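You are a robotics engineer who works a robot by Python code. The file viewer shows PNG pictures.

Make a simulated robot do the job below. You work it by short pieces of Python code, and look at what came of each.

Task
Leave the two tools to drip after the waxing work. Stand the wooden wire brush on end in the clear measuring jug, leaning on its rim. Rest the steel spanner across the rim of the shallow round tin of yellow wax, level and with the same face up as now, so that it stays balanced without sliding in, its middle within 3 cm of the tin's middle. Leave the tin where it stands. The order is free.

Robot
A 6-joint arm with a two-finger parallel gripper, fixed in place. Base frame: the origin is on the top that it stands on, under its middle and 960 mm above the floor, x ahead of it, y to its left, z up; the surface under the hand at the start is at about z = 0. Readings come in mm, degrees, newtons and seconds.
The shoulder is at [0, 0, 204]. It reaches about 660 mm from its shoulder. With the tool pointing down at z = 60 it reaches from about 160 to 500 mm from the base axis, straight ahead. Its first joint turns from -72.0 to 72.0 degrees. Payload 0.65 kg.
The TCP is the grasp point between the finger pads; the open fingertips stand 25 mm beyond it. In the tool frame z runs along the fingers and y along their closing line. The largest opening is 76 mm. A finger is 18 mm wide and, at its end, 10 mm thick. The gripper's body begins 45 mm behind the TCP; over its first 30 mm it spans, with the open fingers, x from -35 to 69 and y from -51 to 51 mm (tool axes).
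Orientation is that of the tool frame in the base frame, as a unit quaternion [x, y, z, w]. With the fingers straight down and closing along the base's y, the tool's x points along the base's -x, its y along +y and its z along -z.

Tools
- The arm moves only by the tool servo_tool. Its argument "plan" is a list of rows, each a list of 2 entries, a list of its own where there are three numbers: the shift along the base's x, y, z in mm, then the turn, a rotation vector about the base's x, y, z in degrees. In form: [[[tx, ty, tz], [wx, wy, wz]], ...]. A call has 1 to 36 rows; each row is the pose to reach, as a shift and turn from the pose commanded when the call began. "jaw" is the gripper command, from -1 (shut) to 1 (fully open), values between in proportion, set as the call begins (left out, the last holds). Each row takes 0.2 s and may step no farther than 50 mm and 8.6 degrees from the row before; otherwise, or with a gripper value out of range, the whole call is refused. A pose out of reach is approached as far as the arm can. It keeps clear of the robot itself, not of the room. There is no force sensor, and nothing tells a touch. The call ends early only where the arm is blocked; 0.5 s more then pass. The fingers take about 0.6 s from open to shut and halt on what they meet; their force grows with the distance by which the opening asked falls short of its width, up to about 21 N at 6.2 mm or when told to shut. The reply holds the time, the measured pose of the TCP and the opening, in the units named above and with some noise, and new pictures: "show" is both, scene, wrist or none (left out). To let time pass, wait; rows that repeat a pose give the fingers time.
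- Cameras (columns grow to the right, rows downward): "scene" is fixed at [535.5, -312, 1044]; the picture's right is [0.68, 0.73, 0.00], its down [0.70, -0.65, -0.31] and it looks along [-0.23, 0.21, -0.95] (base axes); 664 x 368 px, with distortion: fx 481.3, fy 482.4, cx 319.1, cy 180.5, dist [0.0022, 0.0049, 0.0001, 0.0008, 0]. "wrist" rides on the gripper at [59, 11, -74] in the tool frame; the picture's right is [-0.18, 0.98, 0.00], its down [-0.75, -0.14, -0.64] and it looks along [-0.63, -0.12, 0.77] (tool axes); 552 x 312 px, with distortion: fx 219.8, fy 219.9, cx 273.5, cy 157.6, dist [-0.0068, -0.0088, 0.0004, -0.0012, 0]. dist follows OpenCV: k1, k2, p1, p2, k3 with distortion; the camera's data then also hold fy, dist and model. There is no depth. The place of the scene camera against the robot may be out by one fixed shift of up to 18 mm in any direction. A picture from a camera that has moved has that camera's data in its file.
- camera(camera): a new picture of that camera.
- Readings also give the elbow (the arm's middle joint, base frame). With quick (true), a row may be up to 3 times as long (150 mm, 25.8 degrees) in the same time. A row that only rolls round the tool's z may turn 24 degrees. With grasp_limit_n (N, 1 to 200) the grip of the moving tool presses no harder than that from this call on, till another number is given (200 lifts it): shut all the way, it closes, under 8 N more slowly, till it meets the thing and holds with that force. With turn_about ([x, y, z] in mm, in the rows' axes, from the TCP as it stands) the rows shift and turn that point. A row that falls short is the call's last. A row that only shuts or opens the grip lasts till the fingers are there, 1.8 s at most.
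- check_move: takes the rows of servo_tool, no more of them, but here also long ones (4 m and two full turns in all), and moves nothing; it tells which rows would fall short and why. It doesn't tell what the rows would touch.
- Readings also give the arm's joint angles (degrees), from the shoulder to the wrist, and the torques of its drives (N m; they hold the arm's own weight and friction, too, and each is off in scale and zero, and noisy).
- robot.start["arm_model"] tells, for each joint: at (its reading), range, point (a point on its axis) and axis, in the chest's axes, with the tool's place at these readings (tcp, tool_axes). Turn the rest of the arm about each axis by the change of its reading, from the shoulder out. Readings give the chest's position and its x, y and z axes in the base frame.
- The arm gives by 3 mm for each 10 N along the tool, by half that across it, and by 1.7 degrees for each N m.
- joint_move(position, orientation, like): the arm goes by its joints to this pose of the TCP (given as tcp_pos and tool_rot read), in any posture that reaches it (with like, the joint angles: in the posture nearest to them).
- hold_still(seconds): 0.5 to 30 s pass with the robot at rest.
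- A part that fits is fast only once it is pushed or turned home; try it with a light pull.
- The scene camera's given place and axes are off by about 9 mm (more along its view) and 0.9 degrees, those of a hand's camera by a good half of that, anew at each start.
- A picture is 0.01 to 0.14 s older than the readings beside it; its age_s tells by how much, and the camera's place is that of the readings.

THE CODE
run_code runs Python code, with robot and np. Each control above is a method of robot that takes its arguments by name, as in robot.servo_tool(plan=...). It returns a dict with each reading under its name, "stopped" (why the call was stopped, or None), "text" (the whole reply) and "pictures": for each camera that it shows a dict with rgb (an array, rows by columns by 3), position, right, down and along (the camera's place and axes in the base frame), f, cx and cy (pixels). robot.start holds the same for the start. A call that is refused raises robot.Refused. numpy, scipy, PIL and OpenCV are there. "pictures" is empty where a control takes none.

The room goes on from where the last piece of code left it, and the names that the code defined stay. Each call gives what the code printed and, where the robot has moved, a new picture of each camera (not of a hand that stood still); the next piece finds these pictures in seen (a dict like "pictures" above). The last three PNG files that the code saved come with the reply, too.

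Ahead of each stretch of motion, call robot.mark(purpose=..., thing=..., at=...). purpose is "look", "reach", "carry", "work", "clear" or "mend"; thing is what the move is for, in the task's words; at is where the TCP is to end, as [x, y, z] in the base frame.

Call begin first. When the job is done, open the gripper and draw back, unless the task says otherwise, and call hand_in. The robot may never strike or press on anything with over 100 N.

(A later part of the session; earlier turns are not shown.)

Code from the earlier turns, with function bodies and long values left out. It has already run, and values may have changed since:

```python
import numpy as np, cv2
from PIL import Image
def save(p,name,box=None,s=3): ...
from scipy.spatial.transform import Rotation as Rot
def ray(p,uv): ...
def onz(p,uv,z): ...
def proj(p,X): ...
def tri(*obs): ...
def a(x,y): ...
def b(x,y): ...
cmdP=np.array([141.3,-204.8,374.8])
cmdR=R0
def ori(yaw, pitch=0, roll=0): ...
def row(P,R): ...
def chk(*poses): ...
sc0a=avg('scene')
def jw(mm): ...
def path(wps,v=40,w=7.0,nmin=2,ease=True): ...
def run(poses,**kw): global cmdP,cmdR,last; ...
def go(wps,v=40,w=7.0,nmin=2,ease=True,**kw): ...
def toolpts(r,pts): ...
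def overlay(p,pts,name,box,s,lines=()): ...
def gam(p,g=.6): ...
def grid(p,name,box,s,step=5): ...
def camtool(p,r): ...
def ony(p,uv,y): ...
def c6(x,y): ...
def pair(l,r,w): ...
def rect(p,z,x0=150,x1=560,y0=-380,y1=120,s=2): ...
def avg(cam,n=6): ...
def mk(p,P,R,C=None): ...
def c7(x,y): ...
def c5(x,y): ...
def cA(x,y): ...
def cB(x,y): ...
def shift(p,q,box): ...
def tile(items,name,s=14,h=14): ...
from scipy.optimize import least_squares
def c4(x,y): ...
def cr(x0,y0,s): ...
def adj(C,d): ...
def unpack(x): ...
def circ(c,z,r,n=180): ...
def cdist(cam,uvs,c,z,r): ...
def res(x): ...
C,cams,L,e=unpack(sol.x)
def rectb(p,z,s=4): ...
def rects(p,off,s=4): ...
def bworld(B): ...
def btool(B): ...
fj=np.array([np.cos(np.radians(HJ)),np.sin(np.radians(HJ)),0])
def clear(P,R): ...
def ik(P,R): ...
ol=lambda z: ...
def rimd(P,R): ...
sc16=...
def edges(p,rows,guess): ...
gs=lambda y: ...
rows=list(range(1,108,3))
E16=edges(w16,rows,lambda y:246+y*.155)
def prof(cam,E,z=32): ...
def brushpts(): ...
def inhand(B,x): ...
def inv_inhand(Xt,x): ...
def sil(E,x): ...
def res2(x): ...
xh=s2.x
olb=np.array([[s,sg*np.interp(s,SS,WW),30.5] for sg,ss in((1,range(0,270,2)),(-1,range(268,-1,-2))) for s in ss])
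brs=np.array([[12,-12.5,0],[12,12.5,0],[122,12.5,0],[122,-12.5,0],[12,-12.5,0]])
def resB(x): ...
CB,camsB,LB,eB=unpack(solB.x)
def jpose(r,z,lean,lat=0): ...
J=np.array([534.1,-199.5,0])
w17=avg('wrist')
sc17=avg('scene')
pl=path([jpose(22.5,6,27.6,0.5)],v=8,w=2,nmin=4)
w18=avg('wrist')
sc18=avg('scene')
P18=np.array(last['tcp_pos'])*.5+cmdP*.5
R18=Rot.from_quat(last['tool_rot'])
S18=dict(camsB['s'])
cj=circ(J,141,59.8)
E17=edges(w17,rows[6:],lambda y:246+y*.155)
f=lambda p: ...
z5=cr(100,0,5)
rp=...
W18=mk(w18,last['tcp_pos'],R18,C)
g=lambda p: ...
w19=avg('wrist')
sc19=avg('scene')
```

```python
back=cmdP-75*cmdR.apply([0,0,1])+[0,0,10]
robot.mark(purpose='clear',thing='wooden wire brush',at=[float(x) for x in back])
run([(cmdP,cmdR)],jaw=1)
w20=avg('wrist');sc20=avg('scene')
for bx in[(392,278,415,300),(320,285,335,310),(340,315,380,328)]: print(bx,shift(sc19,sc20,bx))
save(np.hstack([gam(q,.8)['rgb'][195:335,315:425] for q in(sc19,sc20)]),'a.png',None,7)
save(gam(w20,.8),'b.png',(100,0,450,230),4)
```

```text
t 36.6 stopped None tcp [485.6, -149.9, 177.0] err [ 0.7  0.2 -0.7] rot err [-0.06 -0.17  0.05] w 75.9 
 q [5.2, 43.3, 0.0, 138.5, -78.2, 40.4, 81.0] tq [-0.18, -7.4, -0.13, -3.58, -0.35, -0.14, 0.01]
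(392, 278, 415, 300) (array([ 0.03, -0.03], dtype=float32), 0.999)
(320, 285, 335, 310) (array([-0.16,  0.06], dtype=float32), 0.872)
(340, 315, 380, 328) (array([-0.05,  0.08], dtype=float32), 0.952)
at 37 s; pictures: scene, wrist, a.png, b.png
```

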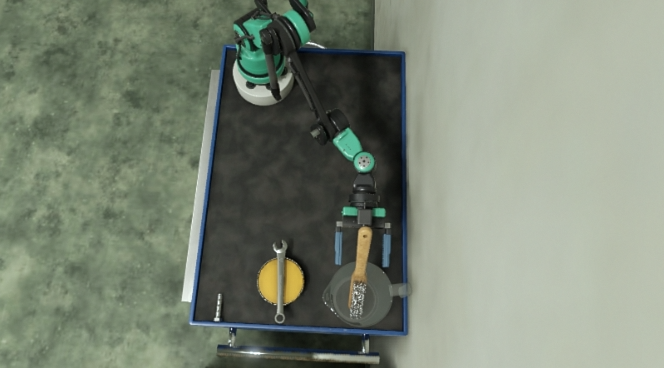

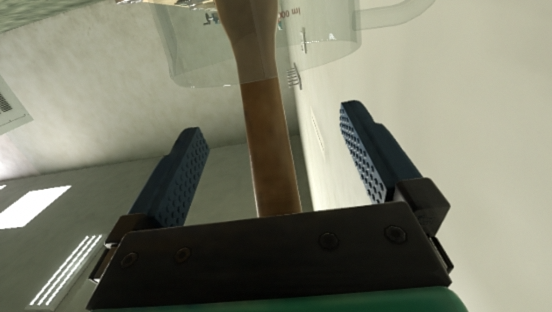

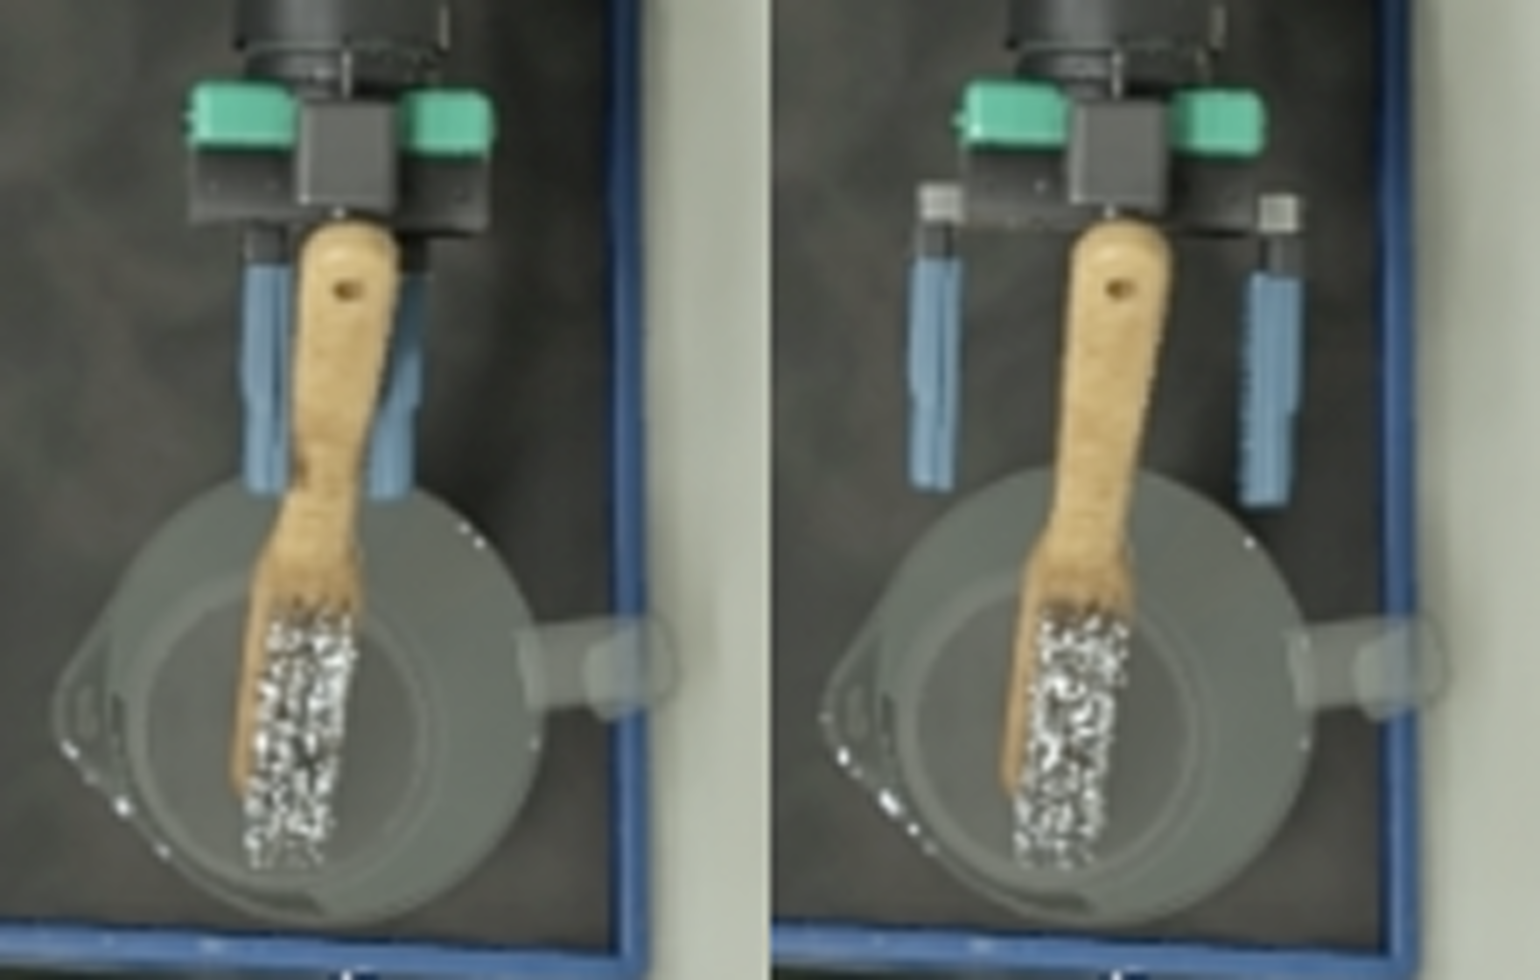

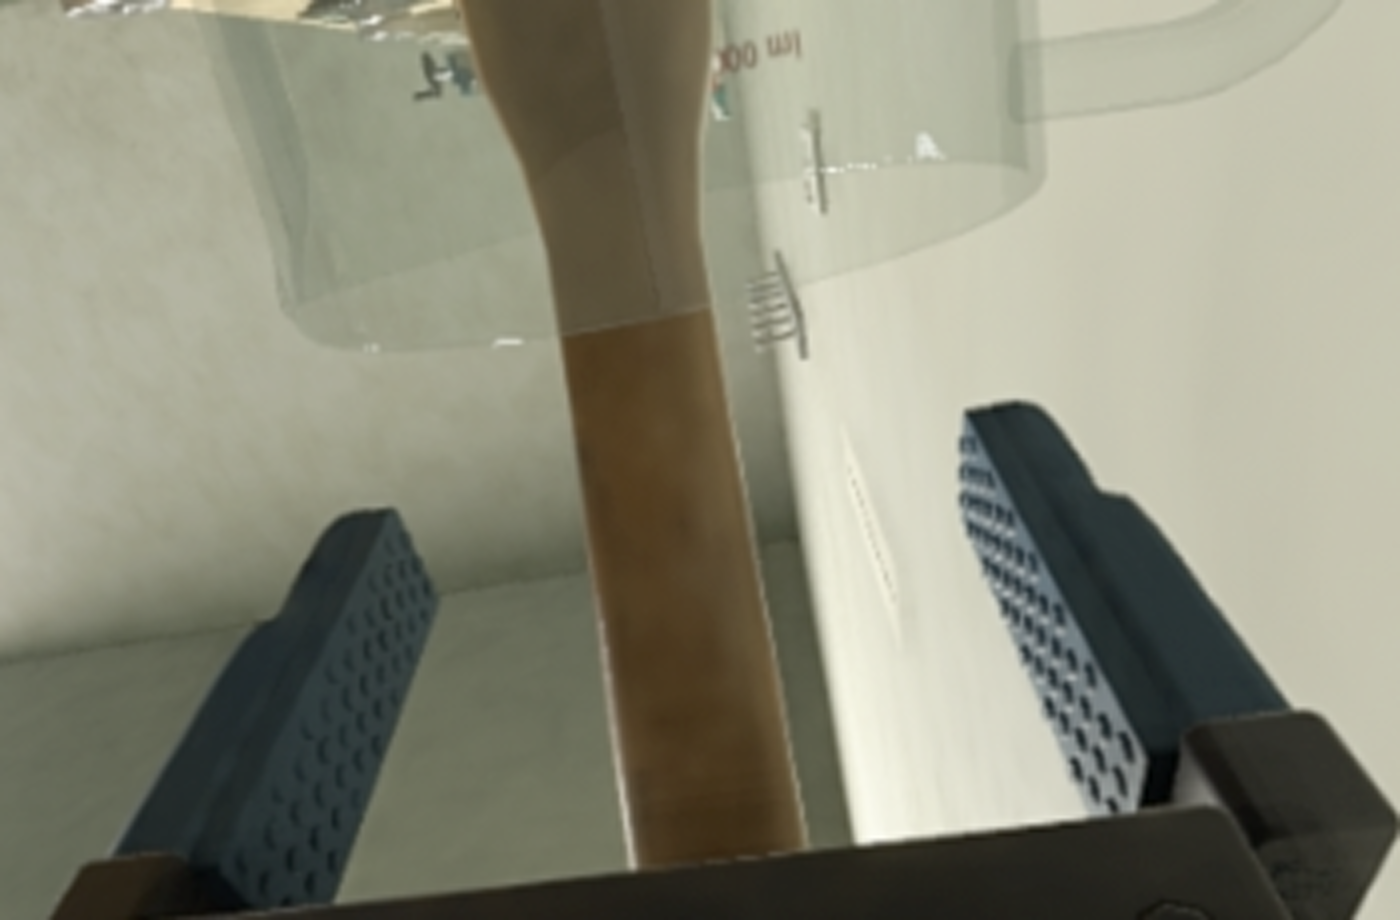

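```python
back=cmdP-125*cmdR.apply([0,0,1])+[0,0,5]
robot.mark(purpose='clear',thing='wooden wire brush',at=[float(x) for x in back])
pl=path([(back,cmdR)],v=28);c=chk(*pl);print(c)
if c.startswith('every'):
    run(pl)
    w21=avg('wrist');sc21=avg('scene')
    for bx in[(392,278,415,300),(345,275,372,322),(352,235,378,262),(262,236,300,326)]: print(bx,shift(sc20,sc21,bx))
    print('tin moved',shift(sc0a,sc21,(254,268,272,298)),shift(sc0a,sc21,(292,268,308,298)),'bolt',shift(sc0a,sc21,(208,288,230,324)))
    save(gam(sc21,.8),'a.png',(200,170,430,345),6)
    save(gam(w21,.8),'b.png',None,2.5)
    sB=camsB['s'];n9=cr(240,225,9)
    m=(onz(sB,n9(358,885),28)+onz(sB,n9(360,140),28))/2;print('spanner middle to tin',np.linalg.norm(m[:2]-eB[:2]))
```

```text
every row is in reach
t 38.4 stopped None tcp [397.9, -62.5, 198.9] err [ 0.5 -0.  -0.9] rot err [-0.06 -0.17  0.05] w 75.9 
 q [-11.0, 22.5, 0.0, 146.8, -80.9, 56.3, 85.0] tq [-0.11, -4.81, -0.22, -3.0, -0.46, -0.13, -0.01]
(392, 278, 415, 300) (array([-0.14,  0.  ], dtype=float32), 0.996)
(345, 275, 372, 322) (array([-0.,  0.], dtype=float32), 1.0)
(352, 235, 378, 262) (array([0.02, 0.05], dtype=float32), 0.998)
(262, 236, 300, 326) (array([-0.01, -0.01], dtype=float32), 1.0)
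tin moved (array([-0.05, -0.  ], dtype=float32), 0.999) (array([0.01, 0.  ], dtype=float32), 1.0) bolt (array([-0.03, -0.  ], dtype=float32), 1.0)
spanner middle to tin 1.132666023378848
at 38 s; pictures: scene, wrist, a.png, b.png
```

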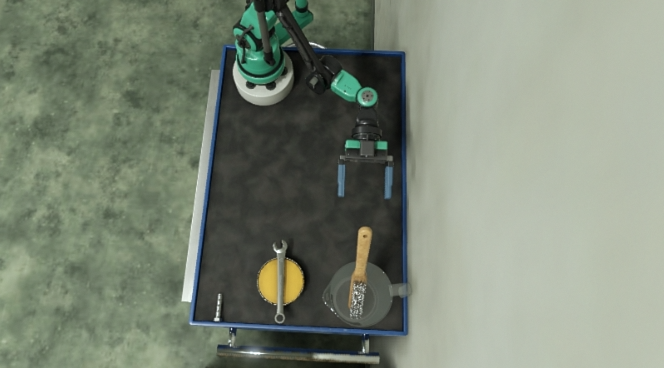

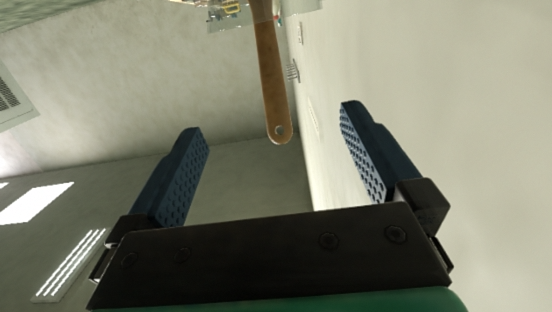

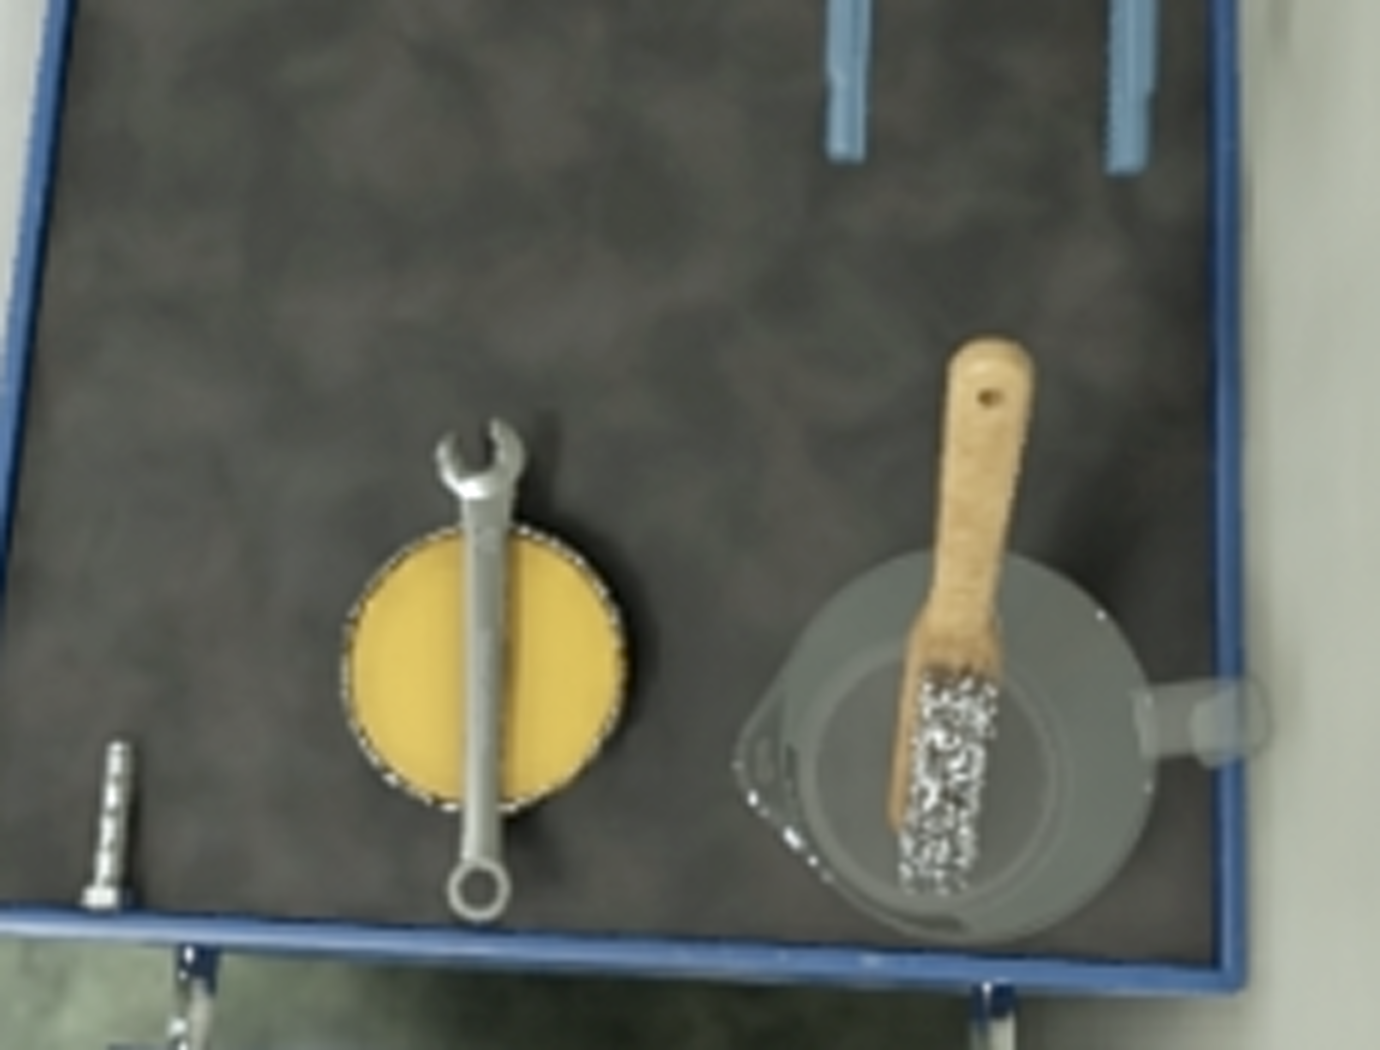

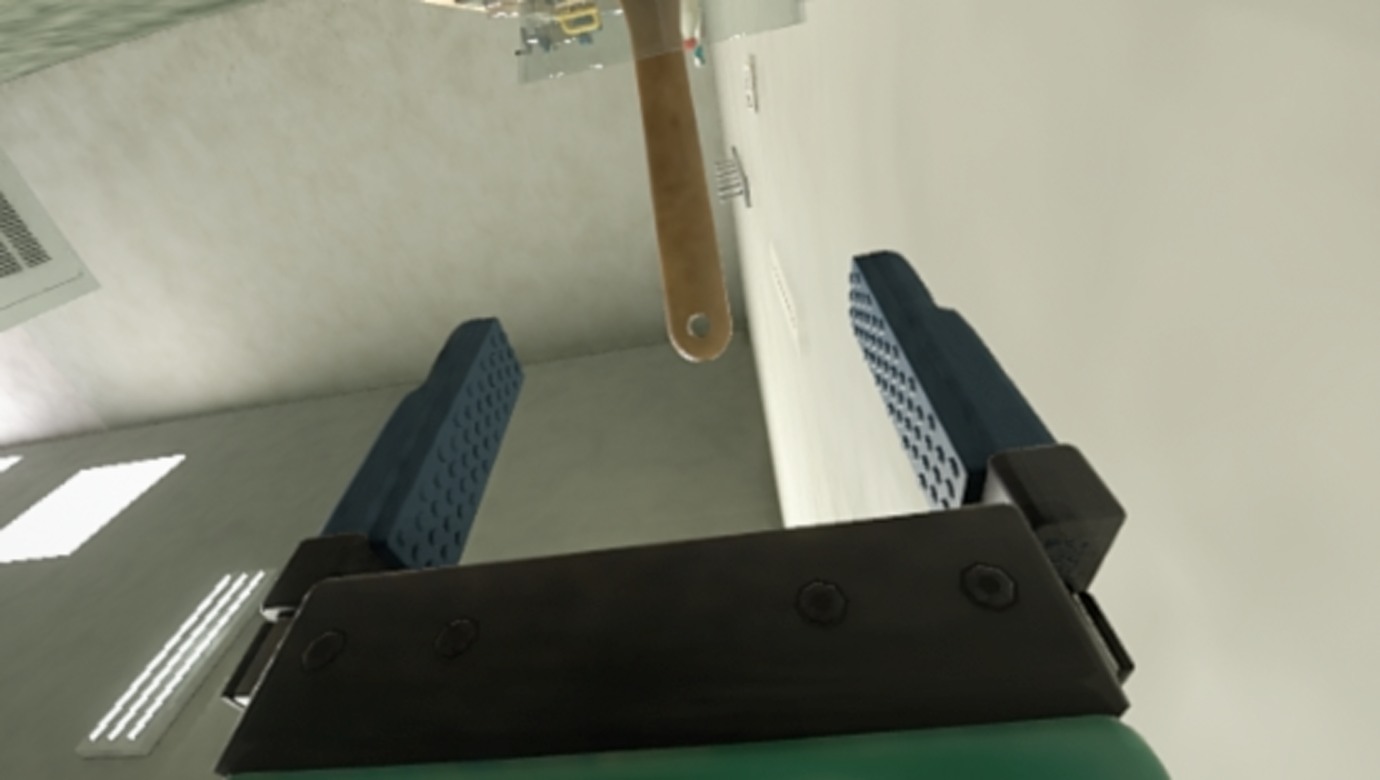

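Request:
hand_in()

```text
Handed in.
```

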